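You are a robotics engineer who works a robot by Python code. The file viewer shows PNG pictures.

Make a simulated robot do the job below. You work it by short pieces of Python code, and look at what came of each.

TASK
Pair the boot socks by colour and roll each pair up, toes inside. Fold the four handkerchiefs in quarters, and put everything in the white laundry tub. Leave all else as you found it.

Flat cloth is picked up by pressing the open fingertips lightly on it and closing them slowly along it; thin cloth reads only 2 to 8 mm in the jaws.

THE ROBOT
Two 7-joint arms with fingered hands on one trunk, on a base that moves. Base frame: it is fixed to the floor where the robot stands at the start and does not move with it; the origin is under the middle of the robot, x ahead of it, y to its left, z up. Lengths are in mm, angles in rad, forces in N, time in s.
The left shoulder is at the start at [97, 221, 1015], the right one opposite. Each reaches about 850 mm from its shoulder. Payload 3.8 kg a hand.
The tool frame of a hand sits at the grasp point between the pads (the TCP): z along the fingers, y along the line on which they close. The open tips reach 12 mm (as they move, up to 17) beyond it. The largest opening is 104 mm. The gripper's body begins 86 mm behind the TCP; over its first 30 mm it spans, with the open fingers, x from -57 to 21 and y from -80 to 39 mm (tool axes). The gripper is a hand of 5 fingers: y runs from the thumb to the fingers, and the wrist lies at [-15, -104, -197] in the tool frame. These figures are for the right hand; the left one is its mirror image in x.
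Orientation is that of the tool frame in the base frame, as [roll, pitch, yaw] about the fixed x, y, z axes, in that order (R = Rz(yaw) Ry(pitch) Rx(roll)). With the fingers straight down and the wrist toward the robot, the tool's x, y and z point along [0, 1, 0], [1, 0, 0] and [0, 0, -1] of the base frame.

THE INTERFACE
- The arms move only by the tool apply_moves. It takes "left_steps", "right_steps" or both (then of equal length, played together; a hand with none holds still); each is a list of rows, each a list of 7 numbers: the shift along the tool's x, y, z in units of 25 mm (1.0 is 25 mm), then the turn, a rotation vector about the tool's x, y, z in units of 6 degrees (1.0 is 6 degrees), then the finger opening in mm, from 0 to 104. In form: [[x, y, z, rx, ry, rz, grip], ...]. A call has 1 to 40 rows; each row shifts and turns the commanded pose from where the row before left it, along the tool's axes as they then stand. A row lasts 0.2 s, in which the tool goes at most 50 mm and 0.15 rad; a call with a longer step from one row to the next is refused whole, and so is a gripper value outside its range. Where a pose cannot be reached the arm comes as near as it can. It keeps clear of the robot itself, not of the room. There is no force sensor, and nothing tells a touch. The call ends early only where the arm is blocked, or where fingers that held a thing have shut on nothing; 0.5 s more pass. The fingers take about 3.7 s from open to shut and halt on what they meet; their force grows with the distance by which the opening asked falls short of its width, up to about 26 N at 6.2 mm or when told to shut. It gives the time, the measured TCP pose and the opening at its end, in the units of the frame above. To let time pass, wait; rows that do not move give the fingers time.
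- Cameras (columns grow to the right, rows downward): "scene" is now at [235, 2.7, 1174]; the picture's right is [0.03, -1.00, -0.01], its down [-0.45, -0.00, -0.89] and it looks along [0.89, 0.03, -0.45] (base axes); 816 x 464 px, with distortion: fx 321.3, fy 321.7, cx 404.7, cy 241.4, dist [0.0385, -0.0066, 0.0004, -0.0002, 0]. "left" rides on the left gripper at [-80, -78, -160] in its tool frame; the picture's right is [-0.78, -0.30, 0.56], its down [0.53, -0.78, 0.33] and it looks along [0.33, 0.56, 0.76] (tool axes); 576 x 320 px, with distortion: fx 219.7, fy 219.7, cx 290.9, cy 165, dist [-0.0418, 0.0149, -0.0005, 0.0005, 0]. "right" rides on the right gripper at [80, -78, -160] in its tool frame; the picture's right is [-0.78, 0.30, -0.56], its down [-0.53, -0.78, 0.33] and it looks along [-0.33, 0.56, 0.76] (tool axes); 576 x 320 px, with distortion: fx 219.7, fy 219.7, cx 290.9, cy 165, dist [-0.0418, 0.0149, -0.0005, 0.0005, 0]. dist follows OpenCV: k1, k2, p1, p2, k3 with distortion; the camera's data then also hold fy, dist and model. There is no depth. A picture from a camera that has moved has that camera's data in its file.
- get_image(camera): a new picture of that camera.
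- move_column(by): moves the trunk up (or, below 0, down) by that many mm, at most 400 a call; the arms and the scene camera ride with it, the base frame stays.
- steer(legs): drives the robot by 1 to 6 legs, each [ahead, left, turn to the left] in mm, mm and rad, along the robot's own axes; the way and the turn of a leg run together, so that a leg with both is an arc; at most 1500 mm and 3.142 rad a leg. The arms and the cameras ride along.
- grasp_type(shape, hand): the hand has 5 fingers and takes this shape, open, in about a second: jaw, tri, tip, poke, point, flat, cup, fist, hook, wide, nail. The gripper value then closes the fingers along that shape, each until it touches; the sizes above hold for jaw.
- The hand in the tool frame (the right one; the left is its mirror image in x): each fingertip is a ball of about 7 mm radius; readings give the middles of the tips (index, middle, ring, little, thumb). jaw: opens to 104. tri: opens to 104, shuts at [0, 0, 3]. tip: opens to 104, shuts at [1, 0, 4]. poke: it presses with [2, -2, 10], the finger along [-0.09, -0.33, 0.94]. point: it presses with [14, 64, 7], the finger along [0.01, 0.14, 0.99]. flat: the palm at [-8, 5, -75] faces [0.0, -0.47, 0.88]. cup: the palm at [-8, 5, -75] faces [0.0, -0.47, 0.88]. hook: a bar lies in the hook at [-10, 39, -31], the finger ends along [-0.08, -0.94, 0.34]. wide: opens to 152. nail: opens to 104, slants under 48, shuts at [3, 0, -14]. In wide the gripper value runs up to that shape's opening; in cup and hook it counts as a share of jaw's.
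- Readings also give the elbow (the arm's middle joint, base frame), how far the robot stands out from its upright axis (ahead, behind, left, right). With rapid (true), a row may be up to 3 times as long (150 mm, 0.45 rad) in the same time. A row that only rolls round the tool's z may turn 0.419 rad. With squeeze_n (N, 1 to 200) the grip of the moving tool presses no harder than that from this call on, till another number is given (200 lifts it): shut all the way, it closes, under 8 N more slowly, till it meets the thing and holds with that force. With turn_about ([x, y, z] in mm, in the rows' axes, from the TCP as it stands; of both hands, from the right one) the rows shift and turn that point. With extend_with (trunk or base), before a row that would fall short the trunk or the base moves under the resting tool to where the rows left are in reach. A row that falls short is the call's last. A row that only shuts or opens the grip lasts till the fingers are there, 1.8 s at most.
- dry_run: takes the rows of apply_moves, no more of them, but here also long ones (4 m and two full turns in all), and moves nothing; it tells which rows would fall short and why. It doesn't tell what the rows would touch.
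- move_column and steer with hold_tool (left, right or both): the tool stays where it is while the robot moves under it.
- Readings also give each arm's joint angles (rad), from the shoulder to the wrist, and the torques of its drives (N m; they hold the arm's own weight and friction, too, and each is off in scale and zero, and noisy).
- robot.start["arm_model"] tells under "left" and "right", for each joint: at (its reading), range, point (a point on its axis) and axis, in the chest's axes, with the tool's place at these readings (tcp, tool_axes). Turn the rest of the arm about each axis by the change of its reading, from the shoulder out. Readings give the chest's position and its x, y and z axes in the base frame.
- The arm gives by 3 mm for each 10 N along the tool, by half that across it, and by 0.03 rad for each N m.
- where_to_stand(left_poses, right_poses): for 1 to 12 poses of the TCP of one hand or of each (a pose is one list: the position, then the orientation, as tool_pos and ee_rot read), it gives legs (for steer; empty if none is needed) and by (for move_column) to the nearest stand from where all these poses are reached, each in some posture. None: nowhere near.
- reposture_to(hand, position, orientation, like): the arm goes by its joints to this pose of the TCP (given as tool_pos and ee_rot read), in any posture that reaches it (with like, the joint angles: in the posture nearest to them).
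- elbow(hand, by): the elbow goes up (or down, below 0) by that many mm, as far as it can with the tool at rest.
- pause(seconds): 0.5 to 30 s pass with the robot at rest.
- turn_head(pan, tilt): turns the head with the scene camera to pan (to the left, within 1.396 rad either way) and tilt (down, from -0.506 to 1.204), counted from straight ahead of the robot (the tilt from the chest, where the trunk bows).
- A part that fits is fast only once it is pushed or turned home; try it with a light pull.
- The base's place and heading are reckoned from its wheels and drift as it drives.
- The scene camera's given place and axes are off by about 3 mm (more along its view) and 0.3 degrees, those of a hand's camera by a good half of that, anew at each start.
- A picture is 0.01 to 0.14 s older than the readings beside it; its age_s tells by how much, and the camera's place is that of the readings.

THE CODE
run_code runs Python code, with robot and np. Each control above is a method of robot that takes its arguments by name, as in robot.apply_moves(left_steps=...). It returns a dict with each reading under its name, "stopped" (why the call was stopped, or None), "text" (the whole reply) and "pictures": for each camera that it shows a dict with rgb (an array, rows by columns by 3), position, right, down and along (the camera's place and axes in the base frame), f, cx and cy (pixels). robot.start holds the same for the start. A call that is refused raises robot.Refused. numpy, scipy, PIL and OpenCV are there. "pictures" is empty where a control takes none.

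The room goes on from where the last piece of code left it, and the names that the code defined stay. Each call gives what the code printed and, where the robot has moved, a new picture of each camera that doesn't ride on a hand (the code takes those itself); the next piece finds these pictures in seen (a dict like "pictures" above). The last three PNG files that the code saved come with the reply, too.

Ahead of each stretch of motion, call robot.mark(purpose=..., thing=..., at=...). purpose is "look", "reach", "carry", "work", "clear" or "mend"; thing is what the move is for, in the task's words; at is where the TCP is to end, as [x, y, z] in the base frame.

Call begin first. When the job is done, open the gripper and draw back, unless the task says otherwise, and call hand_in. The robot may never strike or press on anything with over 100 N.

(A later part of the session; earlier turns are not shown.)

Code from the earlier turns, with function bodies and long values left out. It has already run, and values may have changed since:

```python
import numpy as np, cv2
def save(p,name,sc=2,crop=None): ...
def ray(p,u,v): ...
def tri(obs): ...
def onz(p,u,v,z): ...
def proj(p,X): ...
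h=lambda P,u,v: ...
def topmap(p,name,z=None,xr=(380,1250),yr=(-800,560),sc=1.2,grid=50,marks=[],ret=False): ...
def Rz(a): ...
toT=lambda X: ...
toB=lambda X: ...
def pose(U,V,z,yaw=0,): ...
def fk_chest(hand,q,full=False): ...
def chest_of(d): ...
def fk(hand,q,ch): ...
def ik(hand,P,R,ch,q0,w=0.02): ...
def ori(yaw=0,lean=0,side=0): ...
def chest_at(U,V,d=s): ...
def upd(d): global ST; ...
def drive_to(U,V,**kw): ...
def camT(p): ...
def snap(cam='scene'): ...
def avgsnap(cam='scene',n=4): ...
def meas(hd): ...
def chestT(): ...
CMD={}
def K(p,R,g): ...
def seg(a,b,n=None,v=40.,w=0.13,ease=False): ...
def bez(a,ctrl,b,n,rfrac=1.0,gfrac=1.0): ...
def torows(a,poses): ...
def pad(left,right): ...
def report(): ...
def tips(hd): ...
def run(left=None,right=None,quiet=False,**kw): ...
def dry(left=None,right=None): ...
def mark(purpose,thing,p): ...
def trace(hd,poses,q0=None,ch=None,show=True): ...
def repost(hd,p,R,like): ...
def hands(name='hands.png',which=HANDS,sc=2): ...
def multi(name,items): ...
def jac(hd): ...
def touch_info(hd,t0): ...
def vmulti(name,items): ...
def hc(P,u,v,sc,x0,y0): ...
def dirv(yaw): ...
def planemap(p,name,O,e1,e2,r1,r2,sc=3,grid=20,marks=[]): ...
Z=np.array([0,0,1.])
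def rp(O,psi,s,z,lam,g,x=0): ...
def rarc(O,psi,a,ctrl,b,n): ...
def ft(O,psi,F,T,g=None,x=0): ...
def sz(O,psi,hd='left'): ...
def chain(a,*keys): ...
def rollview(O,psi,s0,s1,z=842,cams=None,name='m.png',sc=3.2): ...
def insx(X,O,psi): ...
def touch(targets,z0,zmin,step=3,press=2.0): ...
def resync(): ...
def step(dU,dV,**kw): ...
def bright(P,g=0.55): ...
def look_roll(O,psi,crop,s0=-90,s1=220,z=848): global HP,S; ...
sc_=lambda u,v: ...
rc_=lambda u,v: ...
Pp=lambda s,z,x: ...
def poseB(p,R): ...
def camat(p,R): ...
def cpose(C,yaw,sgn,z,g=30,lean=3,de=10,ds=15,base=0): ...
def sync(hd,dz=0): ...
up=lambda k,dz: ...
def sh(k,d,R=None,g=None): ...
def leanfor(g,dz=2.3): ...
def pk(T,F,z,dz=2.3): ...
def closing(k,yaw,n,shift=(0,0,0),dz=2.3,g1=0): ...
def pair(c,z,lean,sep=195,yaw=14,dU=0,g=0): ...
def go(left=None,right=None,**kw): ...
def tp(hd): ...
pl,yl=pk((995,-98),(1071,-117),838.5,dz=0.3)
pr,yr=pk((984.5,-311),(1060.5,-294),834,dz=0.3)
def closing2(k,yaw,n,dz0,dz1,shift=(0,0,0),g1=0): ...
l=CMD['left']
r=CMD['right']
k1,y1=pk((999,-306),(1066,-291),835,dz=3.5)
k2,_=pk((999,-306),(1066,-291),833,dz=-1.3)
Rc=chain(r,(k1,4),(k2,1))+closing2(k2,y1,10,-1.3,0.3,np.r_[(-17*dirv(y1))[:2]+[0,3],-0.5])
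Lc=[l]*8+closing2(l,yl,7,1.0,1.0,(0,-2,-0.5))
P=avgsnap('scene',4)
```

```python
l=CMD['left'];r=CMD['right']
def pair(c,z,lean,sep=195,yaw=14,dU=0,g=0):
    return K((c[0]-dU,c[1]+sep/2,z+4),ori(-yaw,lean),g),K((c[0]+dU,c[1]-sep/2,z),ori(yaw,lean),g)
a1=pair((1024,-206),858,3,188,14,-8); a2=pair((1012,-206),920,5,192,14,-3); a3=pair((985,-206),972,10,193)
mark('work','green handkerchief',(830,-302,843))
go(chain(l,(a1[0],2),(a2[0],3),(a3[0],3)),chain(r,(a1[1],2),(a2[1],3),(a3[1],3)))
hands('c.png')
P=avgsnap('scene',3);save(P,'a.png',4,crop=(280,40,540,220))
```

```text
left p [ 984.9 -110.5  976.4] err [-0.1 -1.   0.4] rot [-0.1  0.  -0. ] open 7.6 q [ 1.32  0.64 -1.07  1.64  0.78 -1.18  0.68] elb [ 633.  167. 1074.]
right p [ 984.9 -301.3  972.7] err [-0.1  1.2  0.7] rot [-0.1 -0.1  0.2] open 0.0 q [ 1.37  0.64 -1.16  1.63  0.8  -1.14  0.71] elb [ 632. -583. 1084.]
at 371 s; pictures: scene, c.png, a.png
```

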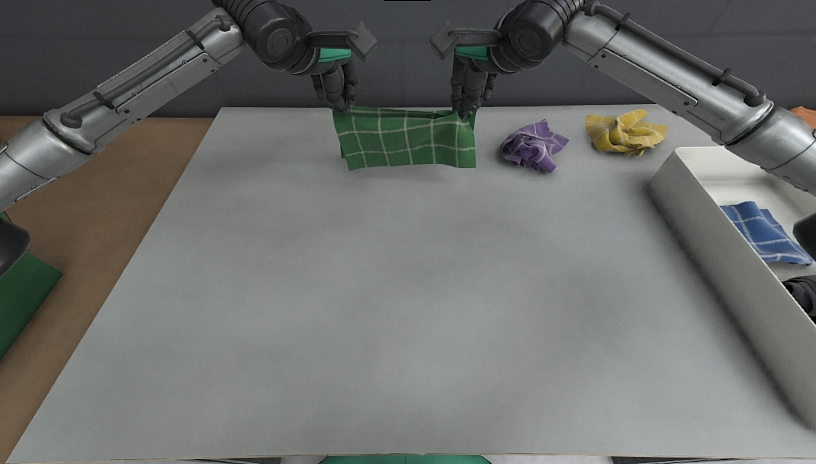

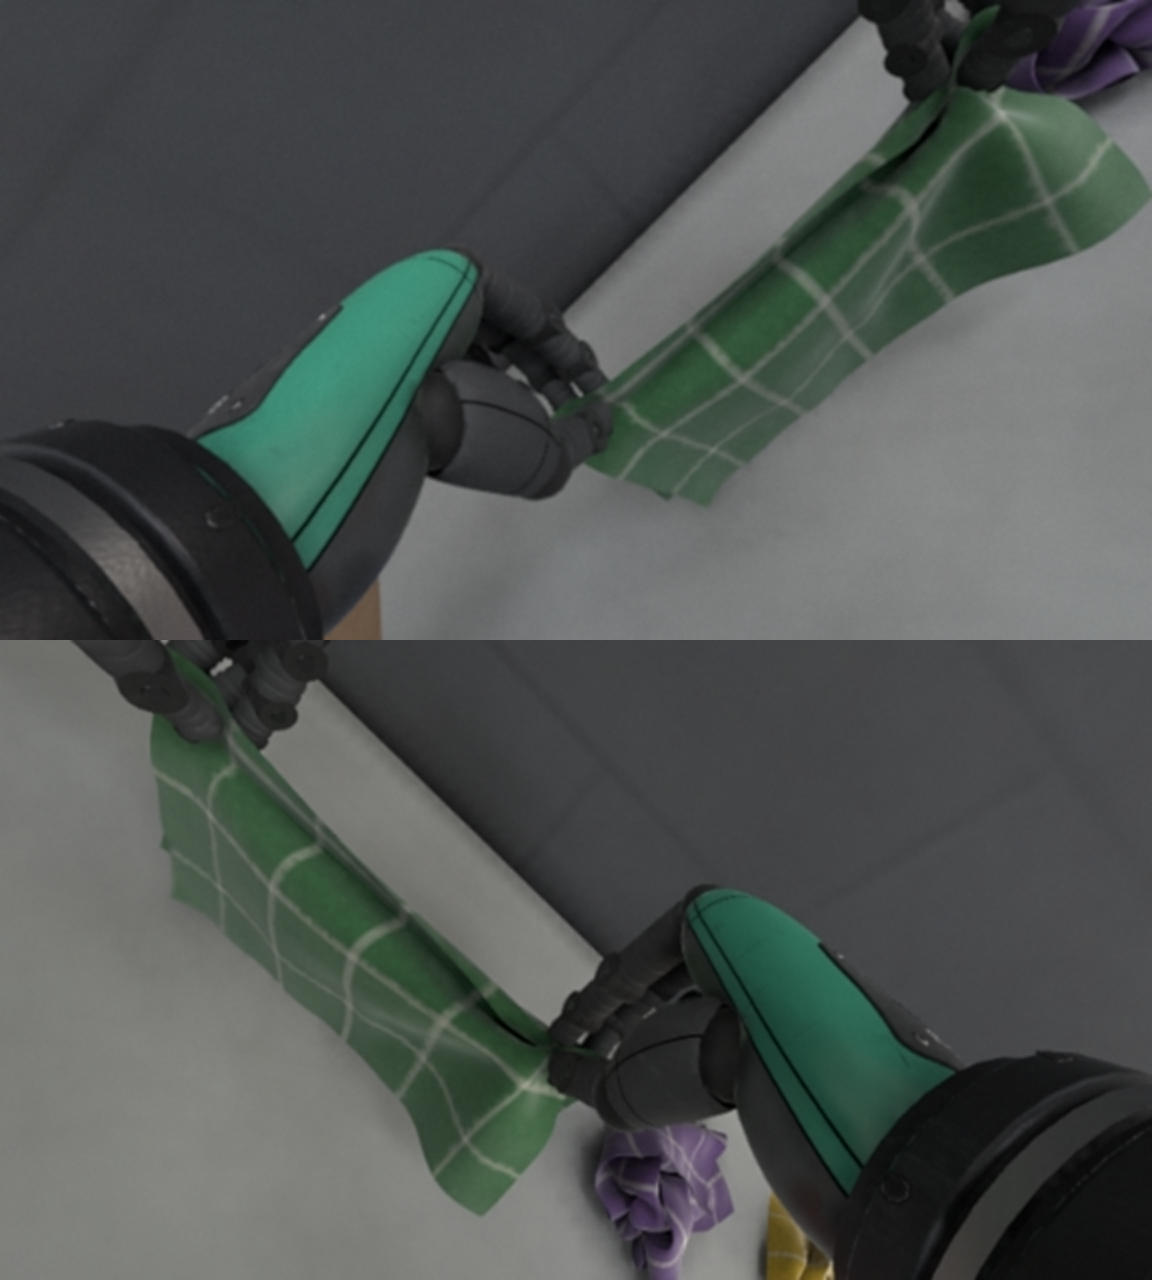

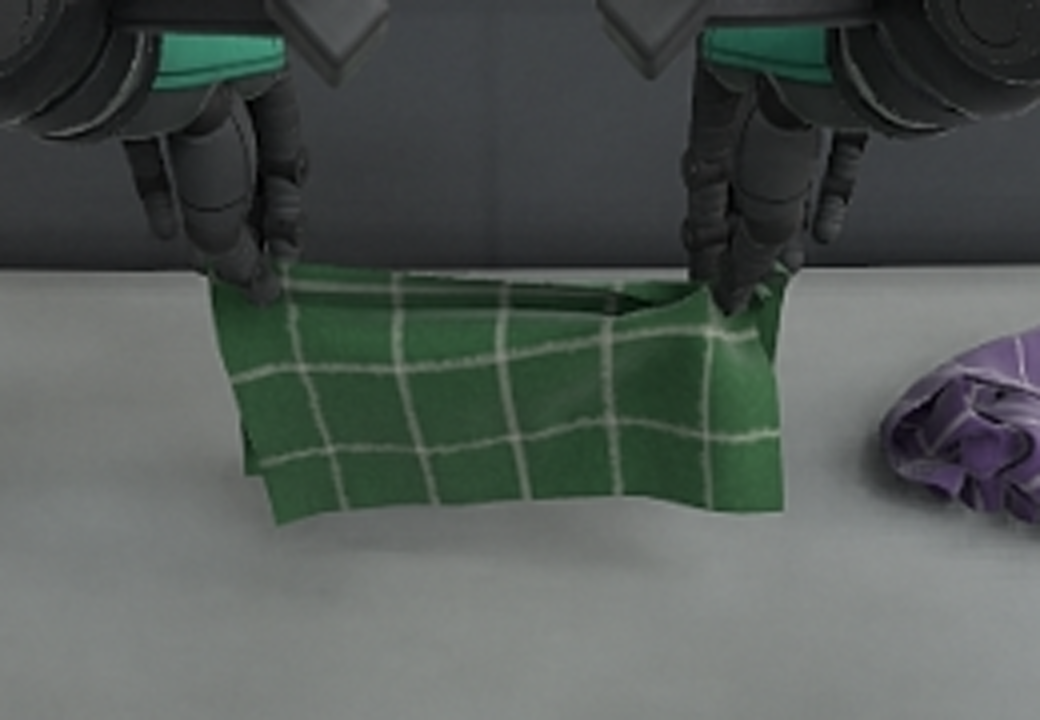

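```python
l=CMD['left'];r=CMD['right']
b1=pair((985,-206),940,14,194); b2=pair((925,-206),892,16,194); b3=pair((865,-206),862,16,195); b4=pair((818,-206),844,10,196)
c2=pair((802,-206),843,-3,202,15,0,34); c3=pair((772,-206),847,-12,202,17,0,34); c4=pair((790,-206),905,-10,225,22,0,44)
ks=[(b1,2),(b2,3),(b3,3),(b4,3)]
Lf=chain(l,*[(k[0],n) for k,n in ks]);Rf=chain(r,*[(k[1],n) for k,n in ks])
go(Lf,Rf)
hands('a.png')
ks=[(c2,5),(c3,3),(c4,2)]
go(chain(b4[0],*[(k[0],n) for k,n in ks]),chain(b4[1],*[(k[1],n) for k,n in ks]))
hands('c.png')
P=avgsnap('scene',4);topmap(P,'b.png',z=830,xr=(740,980),yr=(-360,-50),sc=3.5,grid=20)
```

```text
left p [ 817.7 -109.4  848.9] err [-0.3 -1.4  0.9] rot [-0.  -0.2  0.2] open 4.3 q [ 0.92  0.94 -1.18  2.23  0.35 -1.16  1.09] elb [ 542.  233. 1025.]
right p [ 818.4 -303.   845.4] err [0.4 1.  1.4] rot [-0.  -0.3  0.5] open 0.0 q [ 1.    0.94 -1.27  2.21  0.35 -1.13  1.11] elb [ 545. -648. 1034.]
left p [789.9 -93.9 908.9] err [-0.1 -0.4 -0.1] rot [ 0.2  0.2 -0. ] open 41.8 q [ 1.14  0.91 -1.08  2.16  0.99 -1.44  0.75] elb [ 574.  228. 1060.]
right p [ 790.  -319.4  904.9] err [ 0.  -0.9 -0.1] rot [0.1 0.  0.1] open 42.5 q [ 1.22  0.92 -1.16  2.15  1.01 -1.39  0.77] elb [ 573. -644. 1071.]
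at 377 s; pictures: scene, a.png, c.png, b.png
```

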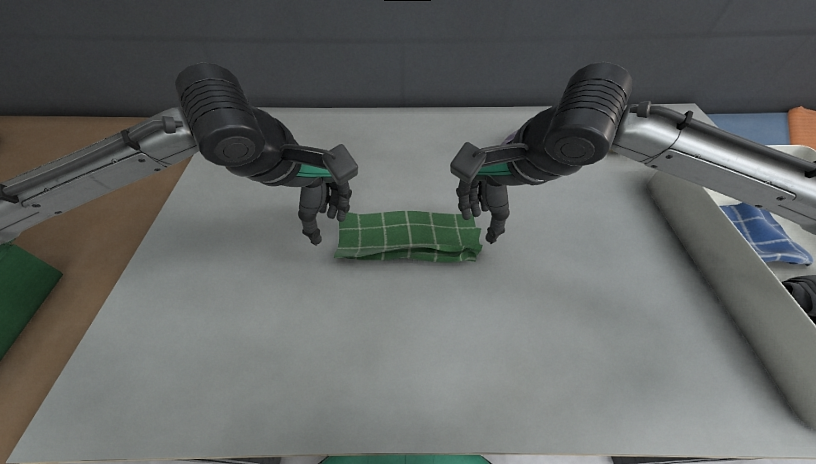

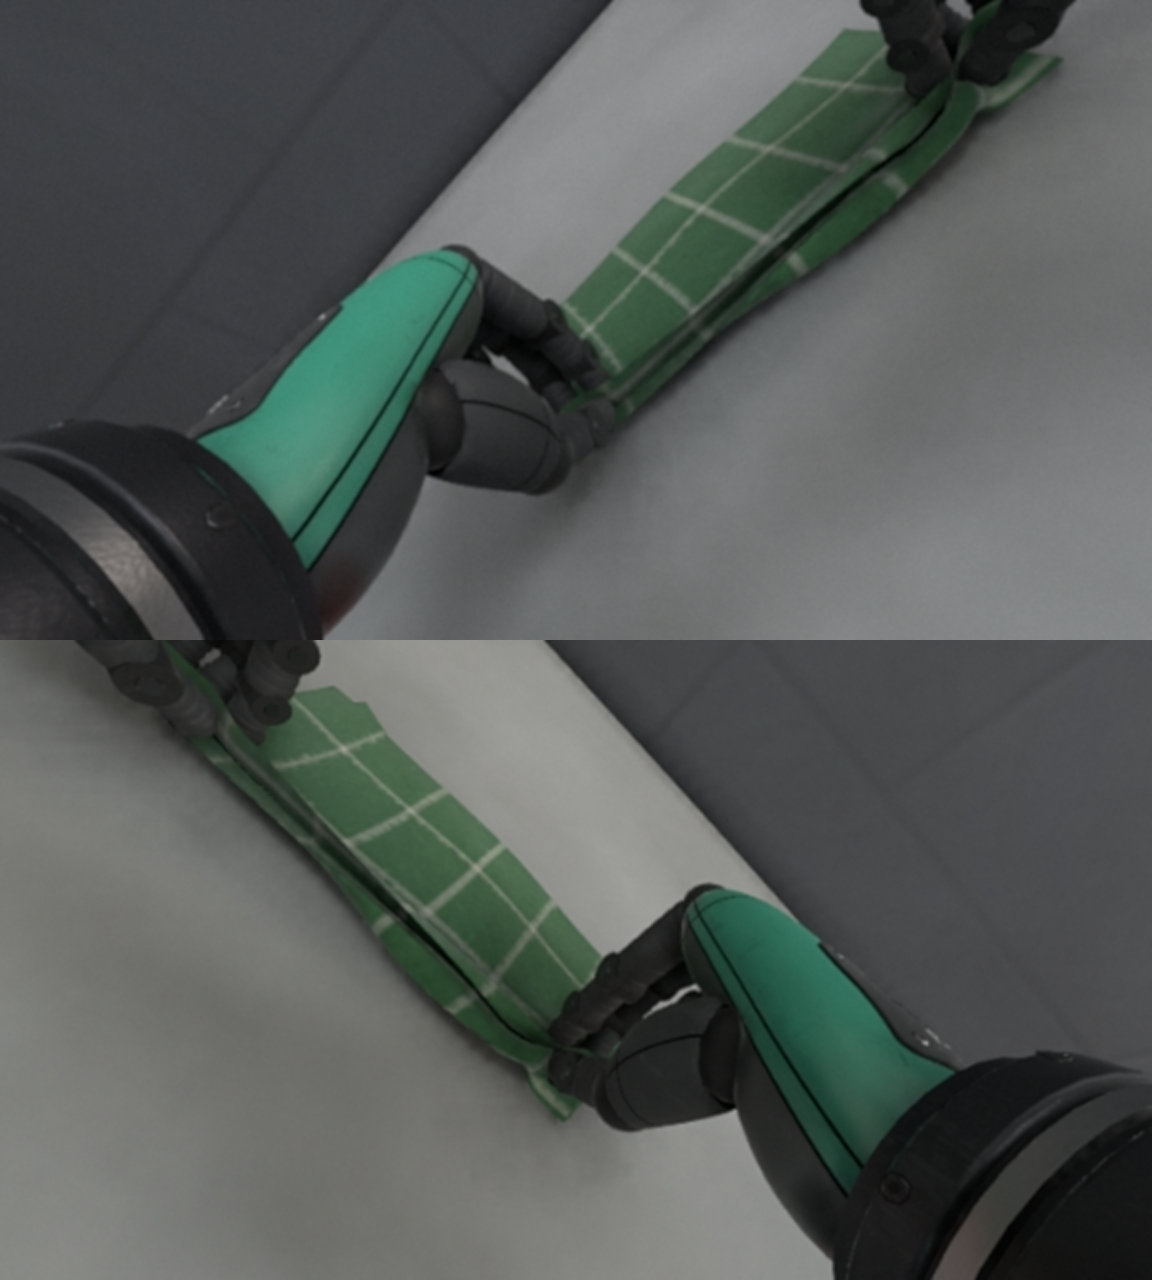

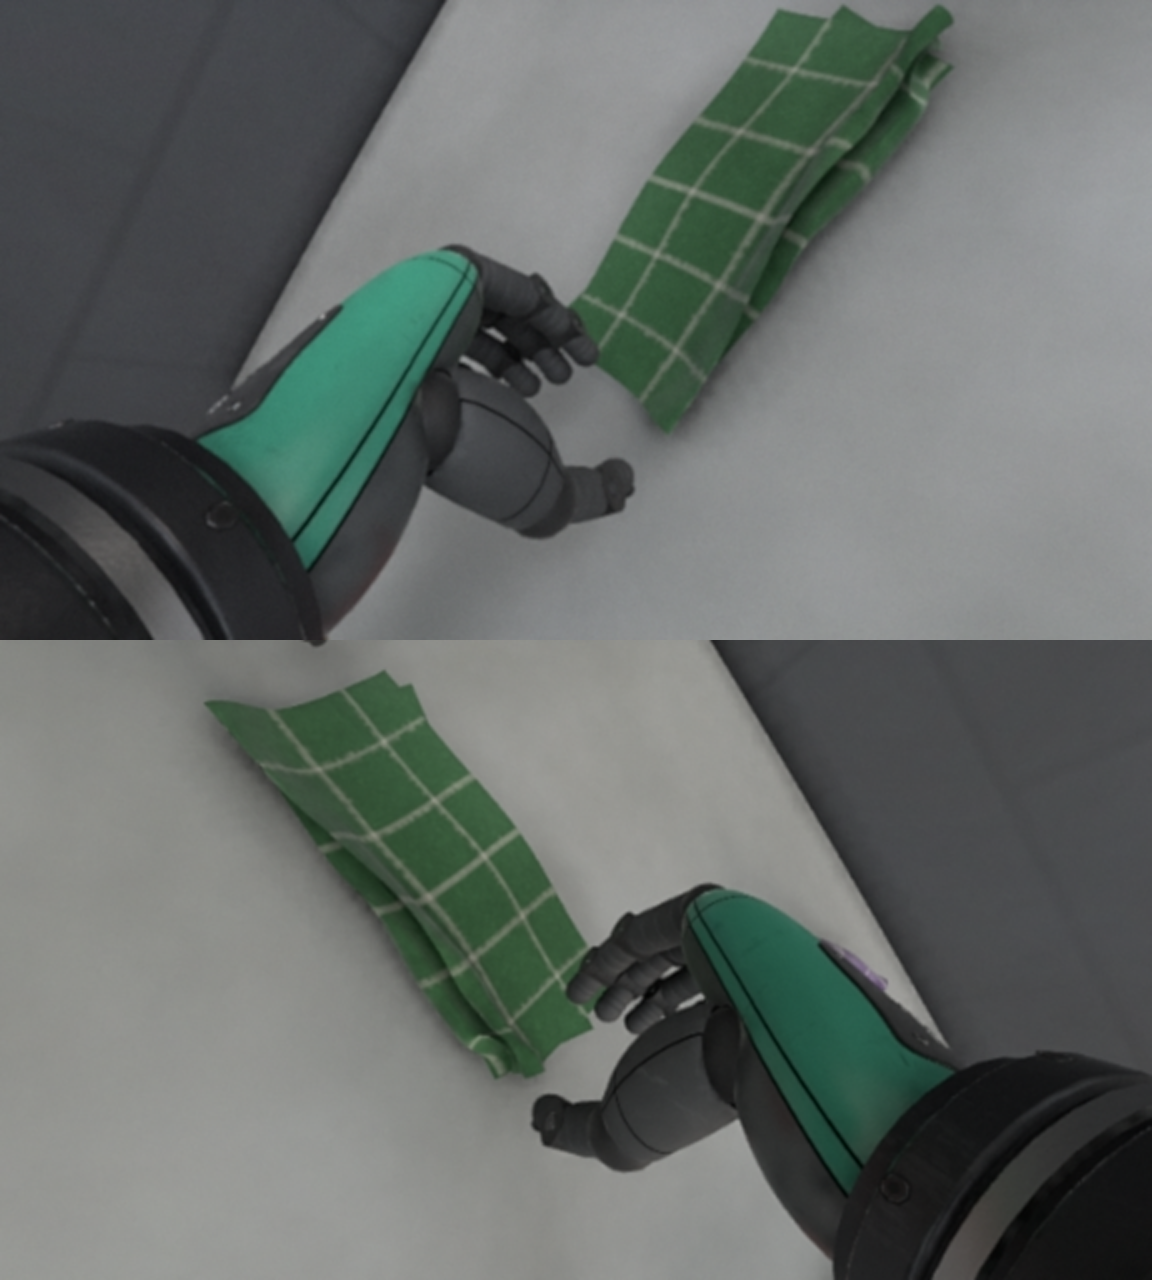

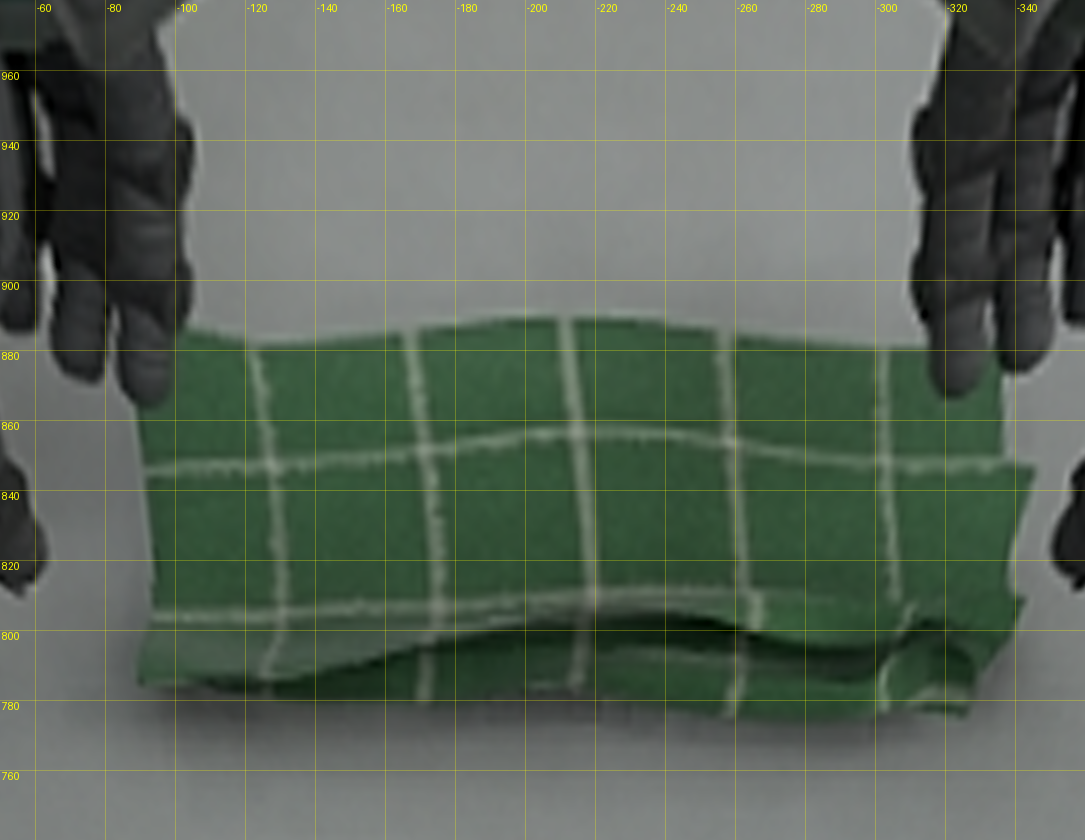

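```python
L=avgsnap('left',4);R=avgsnap('right',4)
print('left crest tip',tri([(R,206/2,(703-640)/2),(L,668/2,432/2)]))
print('right lower ridge end',tri([(R,497/2,(1077-640)/2),(L,952/2,67/2)]))
print('right upper crest end',tri([(R,540/2,(1073-640)/2),(L,945/2,8/2)]))
print('BR',tri([(R,591/2,(1028-640)/2),(L,843/2,5/2)]))
print('upper crest @V-260',tri([(R,452/2,(968-640)/2),(L,846/2,142/2)]))
print('lower crest @V-260',tri([(R,432/2,(982-640)/2),(L,864/2,167/2)]))
save(bright(R,0.7),'a.png',8,crop=(190,130,320,235));save(bright(L,0.7),'c.png',8,crop=(370,0,500,110))
```

```text
left crest tip (array([772.67522044, -96.11860062, 847.58758892]), [1.1, 1.1])
right lower ridge end (array([ 774.77597379, -322.83786116,  838.61232757]), [0.8, 0.8])
right upper crest end (array([ 788.17477922, -331.678583  ,  860.53359869]), [0.6, 0.6])
BR (array([ 840.81771172, -340.3086601 ,  839.84717429]), [2.2, 2.2])
upper crest @V-260 (array([ 785.80882507, -260.77118152,  861.72831177]), [1.7, 1.7])
lower crest @V-260 (array([ 776.84824907, -260.44628581,  846.51042835]), [0.9, 0.9])
at 377 s; pictures: a.png, c.png
```

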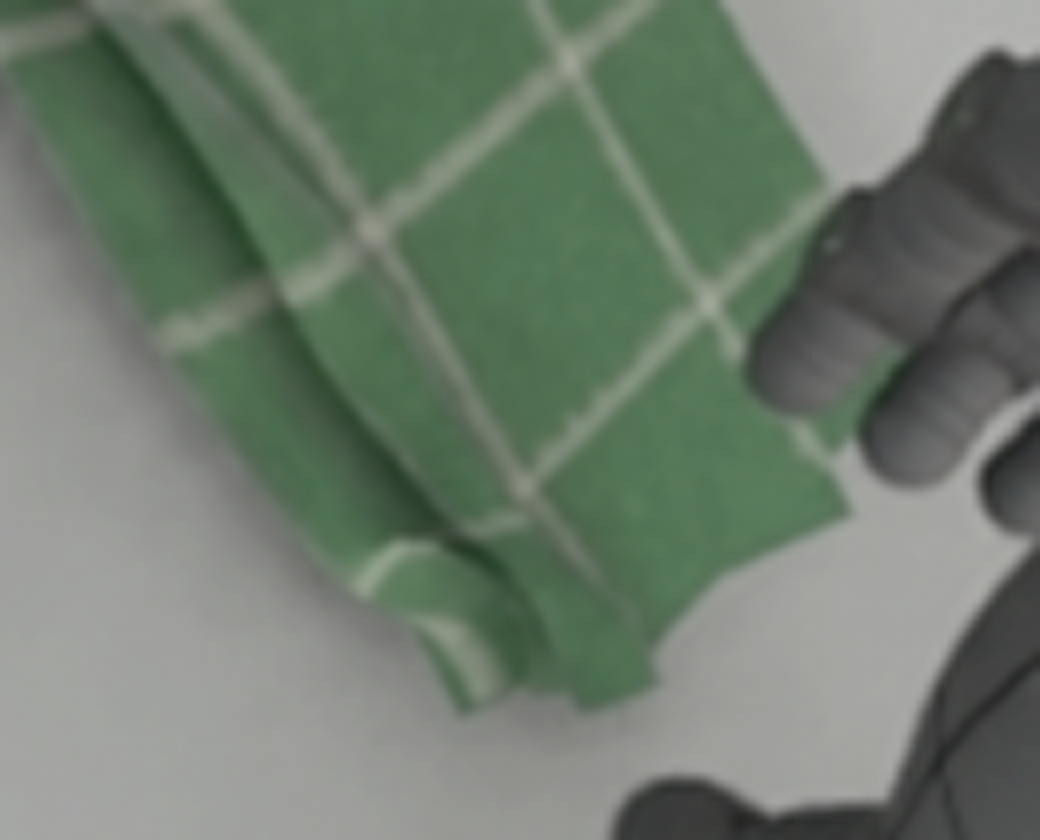

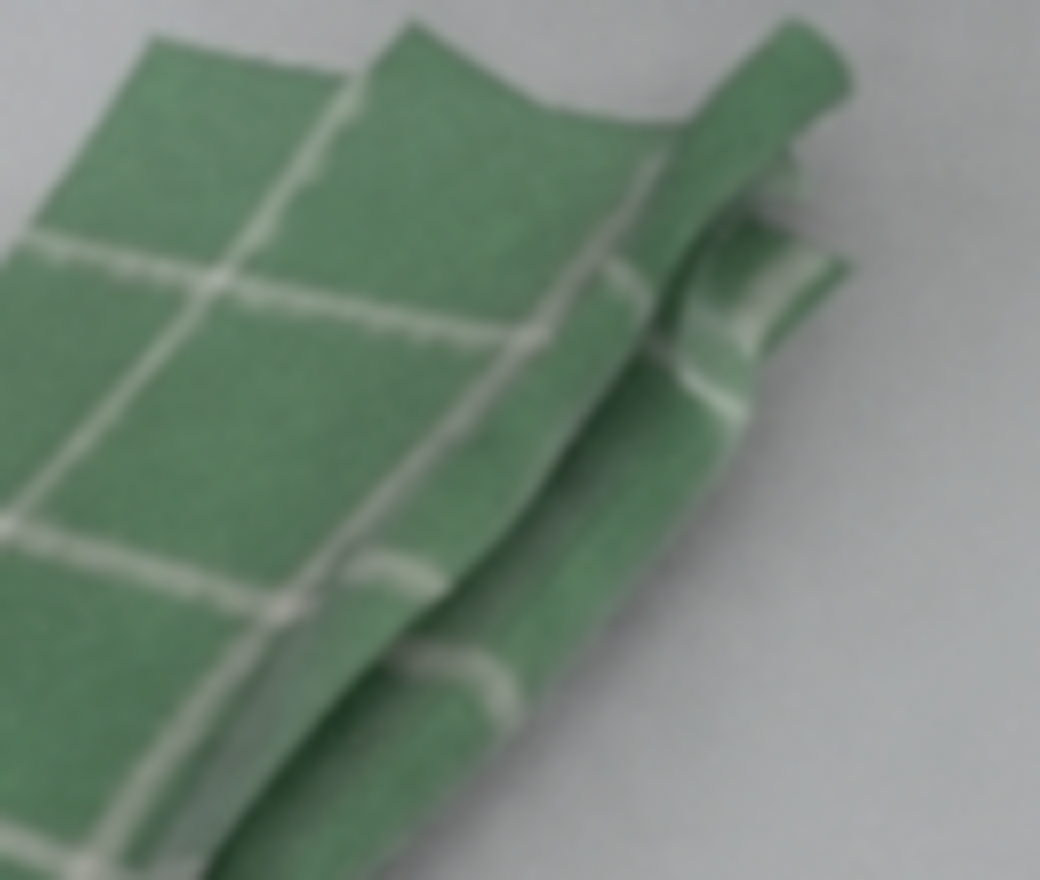

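```python
l=CMD['left'];r=CMD['right']
pr,yr=pk((762,-314),(816,-302),857,dz=-1.5);pl,yl=pk((754,-107),(803,-119),844.5,dz=2.5)
print(pr[2],pl[2],yr,yl)
Lf=chain(l,(up(pl,25),2),(pl,2));Rf=chain(r,(up(pr,20),2),(pr,2))
Lc=closing2(pl,yl,7,2.5,1.5,np.r_[(15*dirv(yl))[:2],0]);Rc=closing2(pr,yr,7,-1.5,0,np.r_[(17*dirv(yr))[:2],0])
mark('mend','green handkerchief',pr[0])
go(Lf+Lc+Lc[-1:]*2,Rf+Rc+Rc[-1:]*2);print(tp('left'),tp('right'))
hands('c.png')
```

```text
40.31726674375732 35.44799302251776 12.528807709151511 -13.76078511179124
left p [ 793.4 -116.8  844.9] err [ 0.3 -0.2  0.4] rot [ 0.1 -0.3 -0.2] open 0.0 q [ 0.96  0.92 -1.22  2.25  0.45 -1.26  1.08] elb [ 551.  228. 1027.]
right p [ 806.2 -305.   857. ] err [ 0.6 -0.7  0. ] rot [-0.3  0.1 -0. ] open 0.0 q [ 1.08  0.89 -1.24  2.18  0.61 -1.3   1.04] elb [ 565. -637. 1043.]
[[796.0, -123.5, 840.2], [799.6, -106.6, 840.5], [785.2, -114.3, 840.3]] [[807.9, -298.7, 853.2], [809.8, -315.6, 853.3], [799.5, -306.8, 852.9]]
at 380 s; pictures: scene, c.png
```

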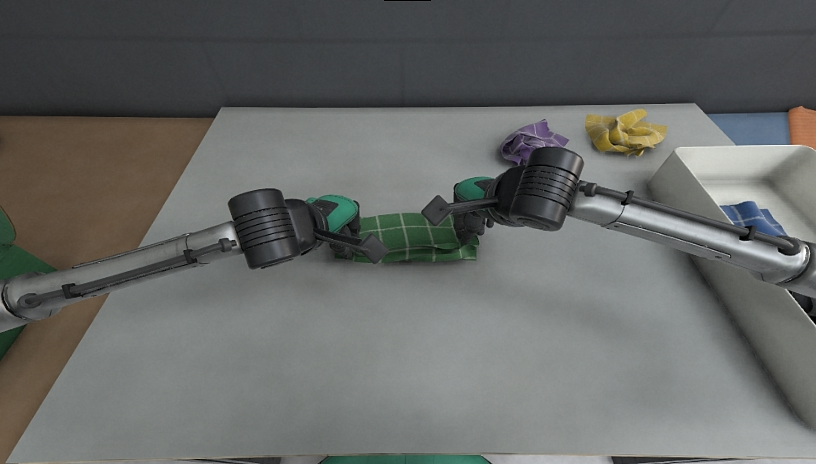

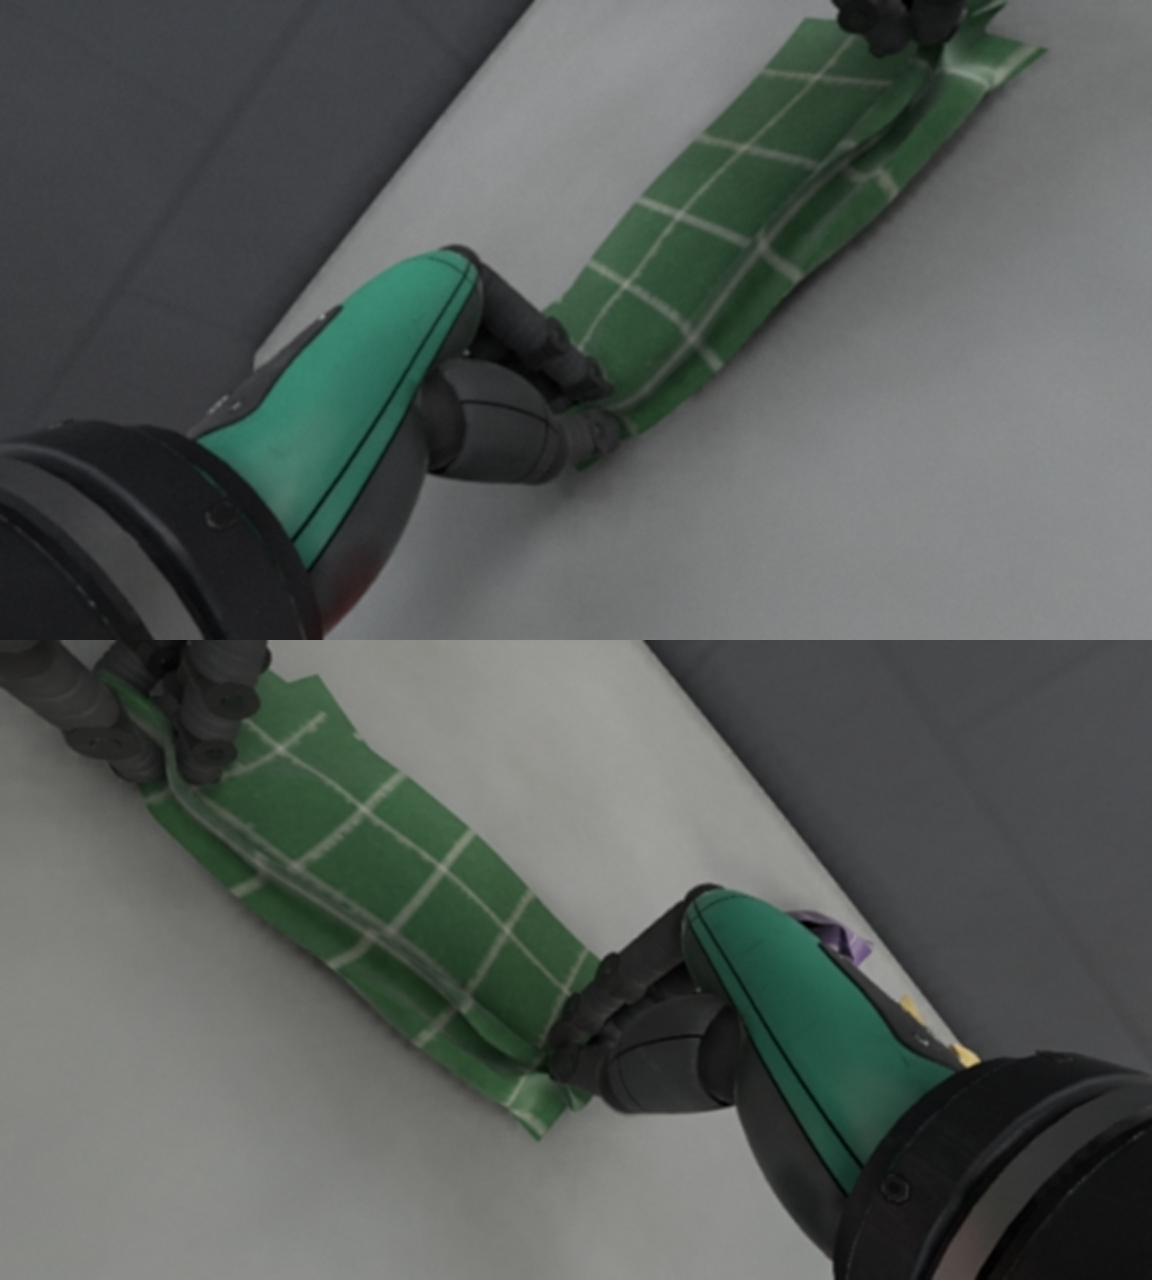

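```python
l=CMD['left'];r=CMD['right']
l1=sh(l,(8,0,35),ori(-14,3));r1=sh(r,(3,0,30),ori(14,3))
d=run(seg(l,l1,3),seg(r,r1,3))
hands('c.png')
```

```text
left p [ 800.6 -116.9  879.6] err [-0.5 -0.3  0.1] rot [-0.2 -0.2  0.1] open 0.0 q [ 1.03  0.91 -1.16  2.26  0.57 -1.33  1.03] elb [ 562.  227. 1037.]
right p [ 809.  -305.4  887.1] err [ 0.4 -1.   0.1] rot [-0.2  0.1  0.3] open 0.0 q [ 1.13  0.93 -1.23  2.23  0.65 -1.29  1.02] elb [ 563. -645. 1056.]
at 382 s; pictures: scene, c.png
```

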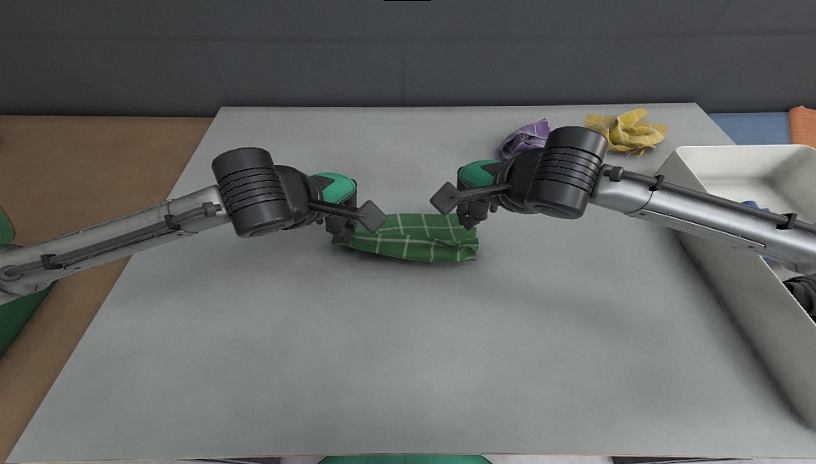

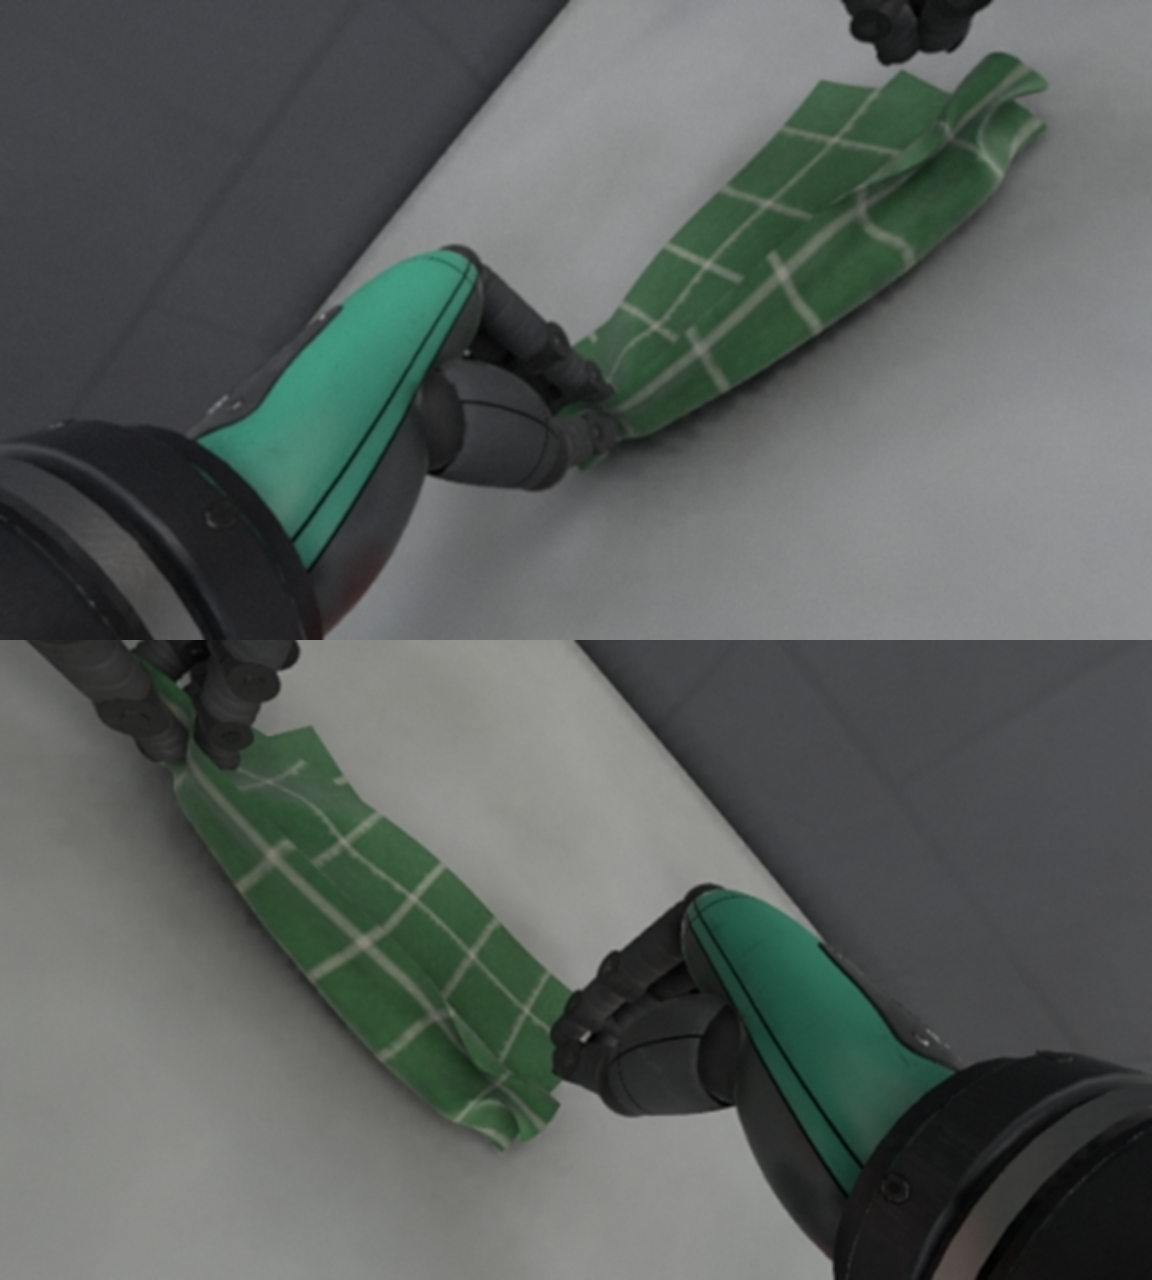

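```python
L=avgsnap('left',5);R=avgsnap('right',5)
save(bright(R,0.7),'a.png',8,crop=(190,150,320,265));save(bright(L,0.7),'c.png',8,crop=(400,10,530,140))
print(tri([(R,498/2,(1079-640)/2),(L,950/2,134/2)]))
print(tri([(R,448/2,(1015-640)/2),(L,862/2,198/2)]))
print(tri([(R,362/2,(944-640)/2),(L,780/2,272/2)]))
print(tri([(R,503/2,(1150-640)/2),(L,1046/2,127/2)]))
print(tri([(R,528/2,(1010-640)/2),(L,835/2,142/2)]))
```

```text
(array([ 788.8625562 , -294.17919397,  862.00128417]), [0.2, 0.2])
(array([ 795.85022187, -258.67519474,  860.33155624]), [0.3, 0.3])
(array([ 789.68861848, -213.47507956,  870.22996416]), [1.9, 1.9])
(array([ 773.4881069 , -321.27747185,  842.70879156]), [0.4, 0.4])
(array([ 843.15202312, -290.17190466,  836.27498954]), [0.4, 0.4])
at 384 s; pictures: a.png, c.png
```

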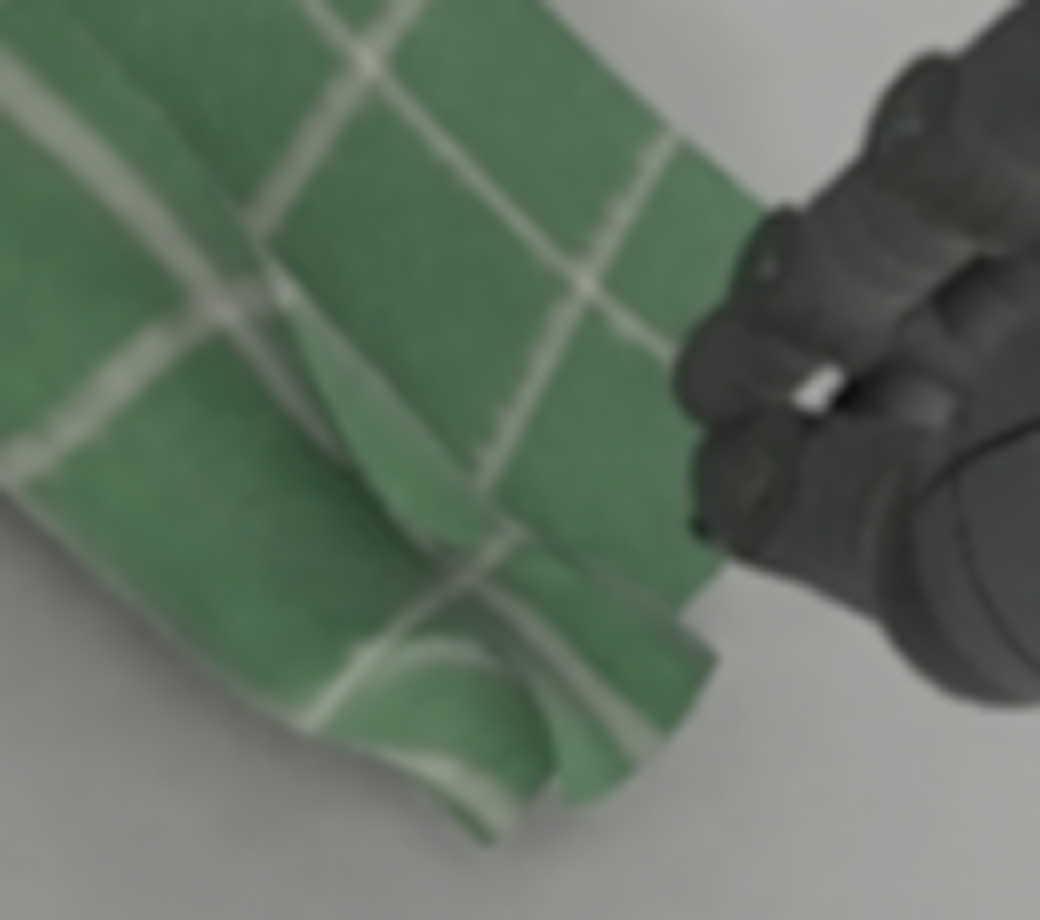

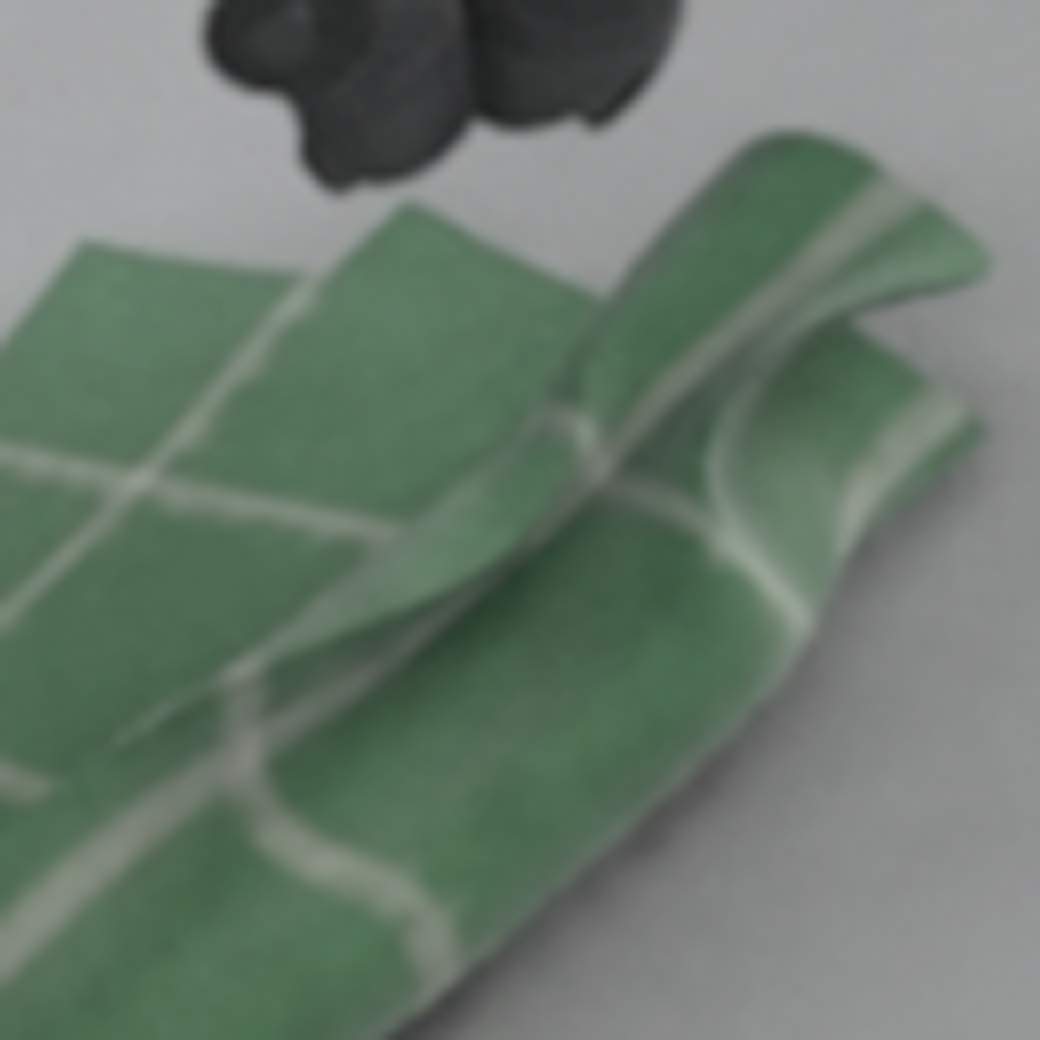

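```python
l=CMD['left'];r=CMD['right']
pr,yr=pk((764,-309),(828,-295),849,dz=0.5)
Rf=chain(r,(K(pr[0]+Z*34,pr[1],44),7),(pr,3))
Rc=closing2(pr,yr,9,0.5,0.5,(0,0,0))
go(right=Rf+Rc+Rc[-1:]*2);print(tp('right'))
hands('a.png')
l=CMD['left'];r=CMD['right']
l1=sh(l,(4,2,15));r1=sh(r,(5,0,38),ori(14,3))
d=run(seg(l,l1,3),seg(r,r1,3))
hands('c.png')
```

```text
left p [ 800.7 -116.9  879.5] err [-0.4 -0.3  0. ] rot [-0.2 -0.2  0.1] open 0.0 q [ 1.03  0.91 -1.16  2.26  0.57 -1.33  1.04] elb [ 562.  227. 1037.]
right p [ 796.3 -302.7  849.8] err [ 0.3 -0.7  0.8] rot [-0.2 -0.1 -0. ] open 0.0 q [ 1.06  0.91 -1.27  2.22  0.55 -1.29  1.09] elb [ 559. -641. 1039.]
[[799.8, -294.8, 845.0], [804.5, -312.7, 844.8], [787.2, -304.5, 845.5]]
left p [ 805.1 -114.3  894. ] err [ 0.1  0.2 -0.5] rot [-0.2 -0.2  0.1] open 0.0 q [ 1.05  0.91 -1.13  2.26  0.62 -1.35  1.02] elb [ 565.  227. 1042.]
right p [ 801.3 -302.2  887.3] err [ 0.3 -0.2  0.3] rot [-0.2 -0.1 -0.1] open 0.0 q [ 1.11  0.92 -1.21  2.26  0.62 -1.31  1.04] elb [ 562. -645. 1051.]
at 393 s; pictures: scene, a.png, c.png
```

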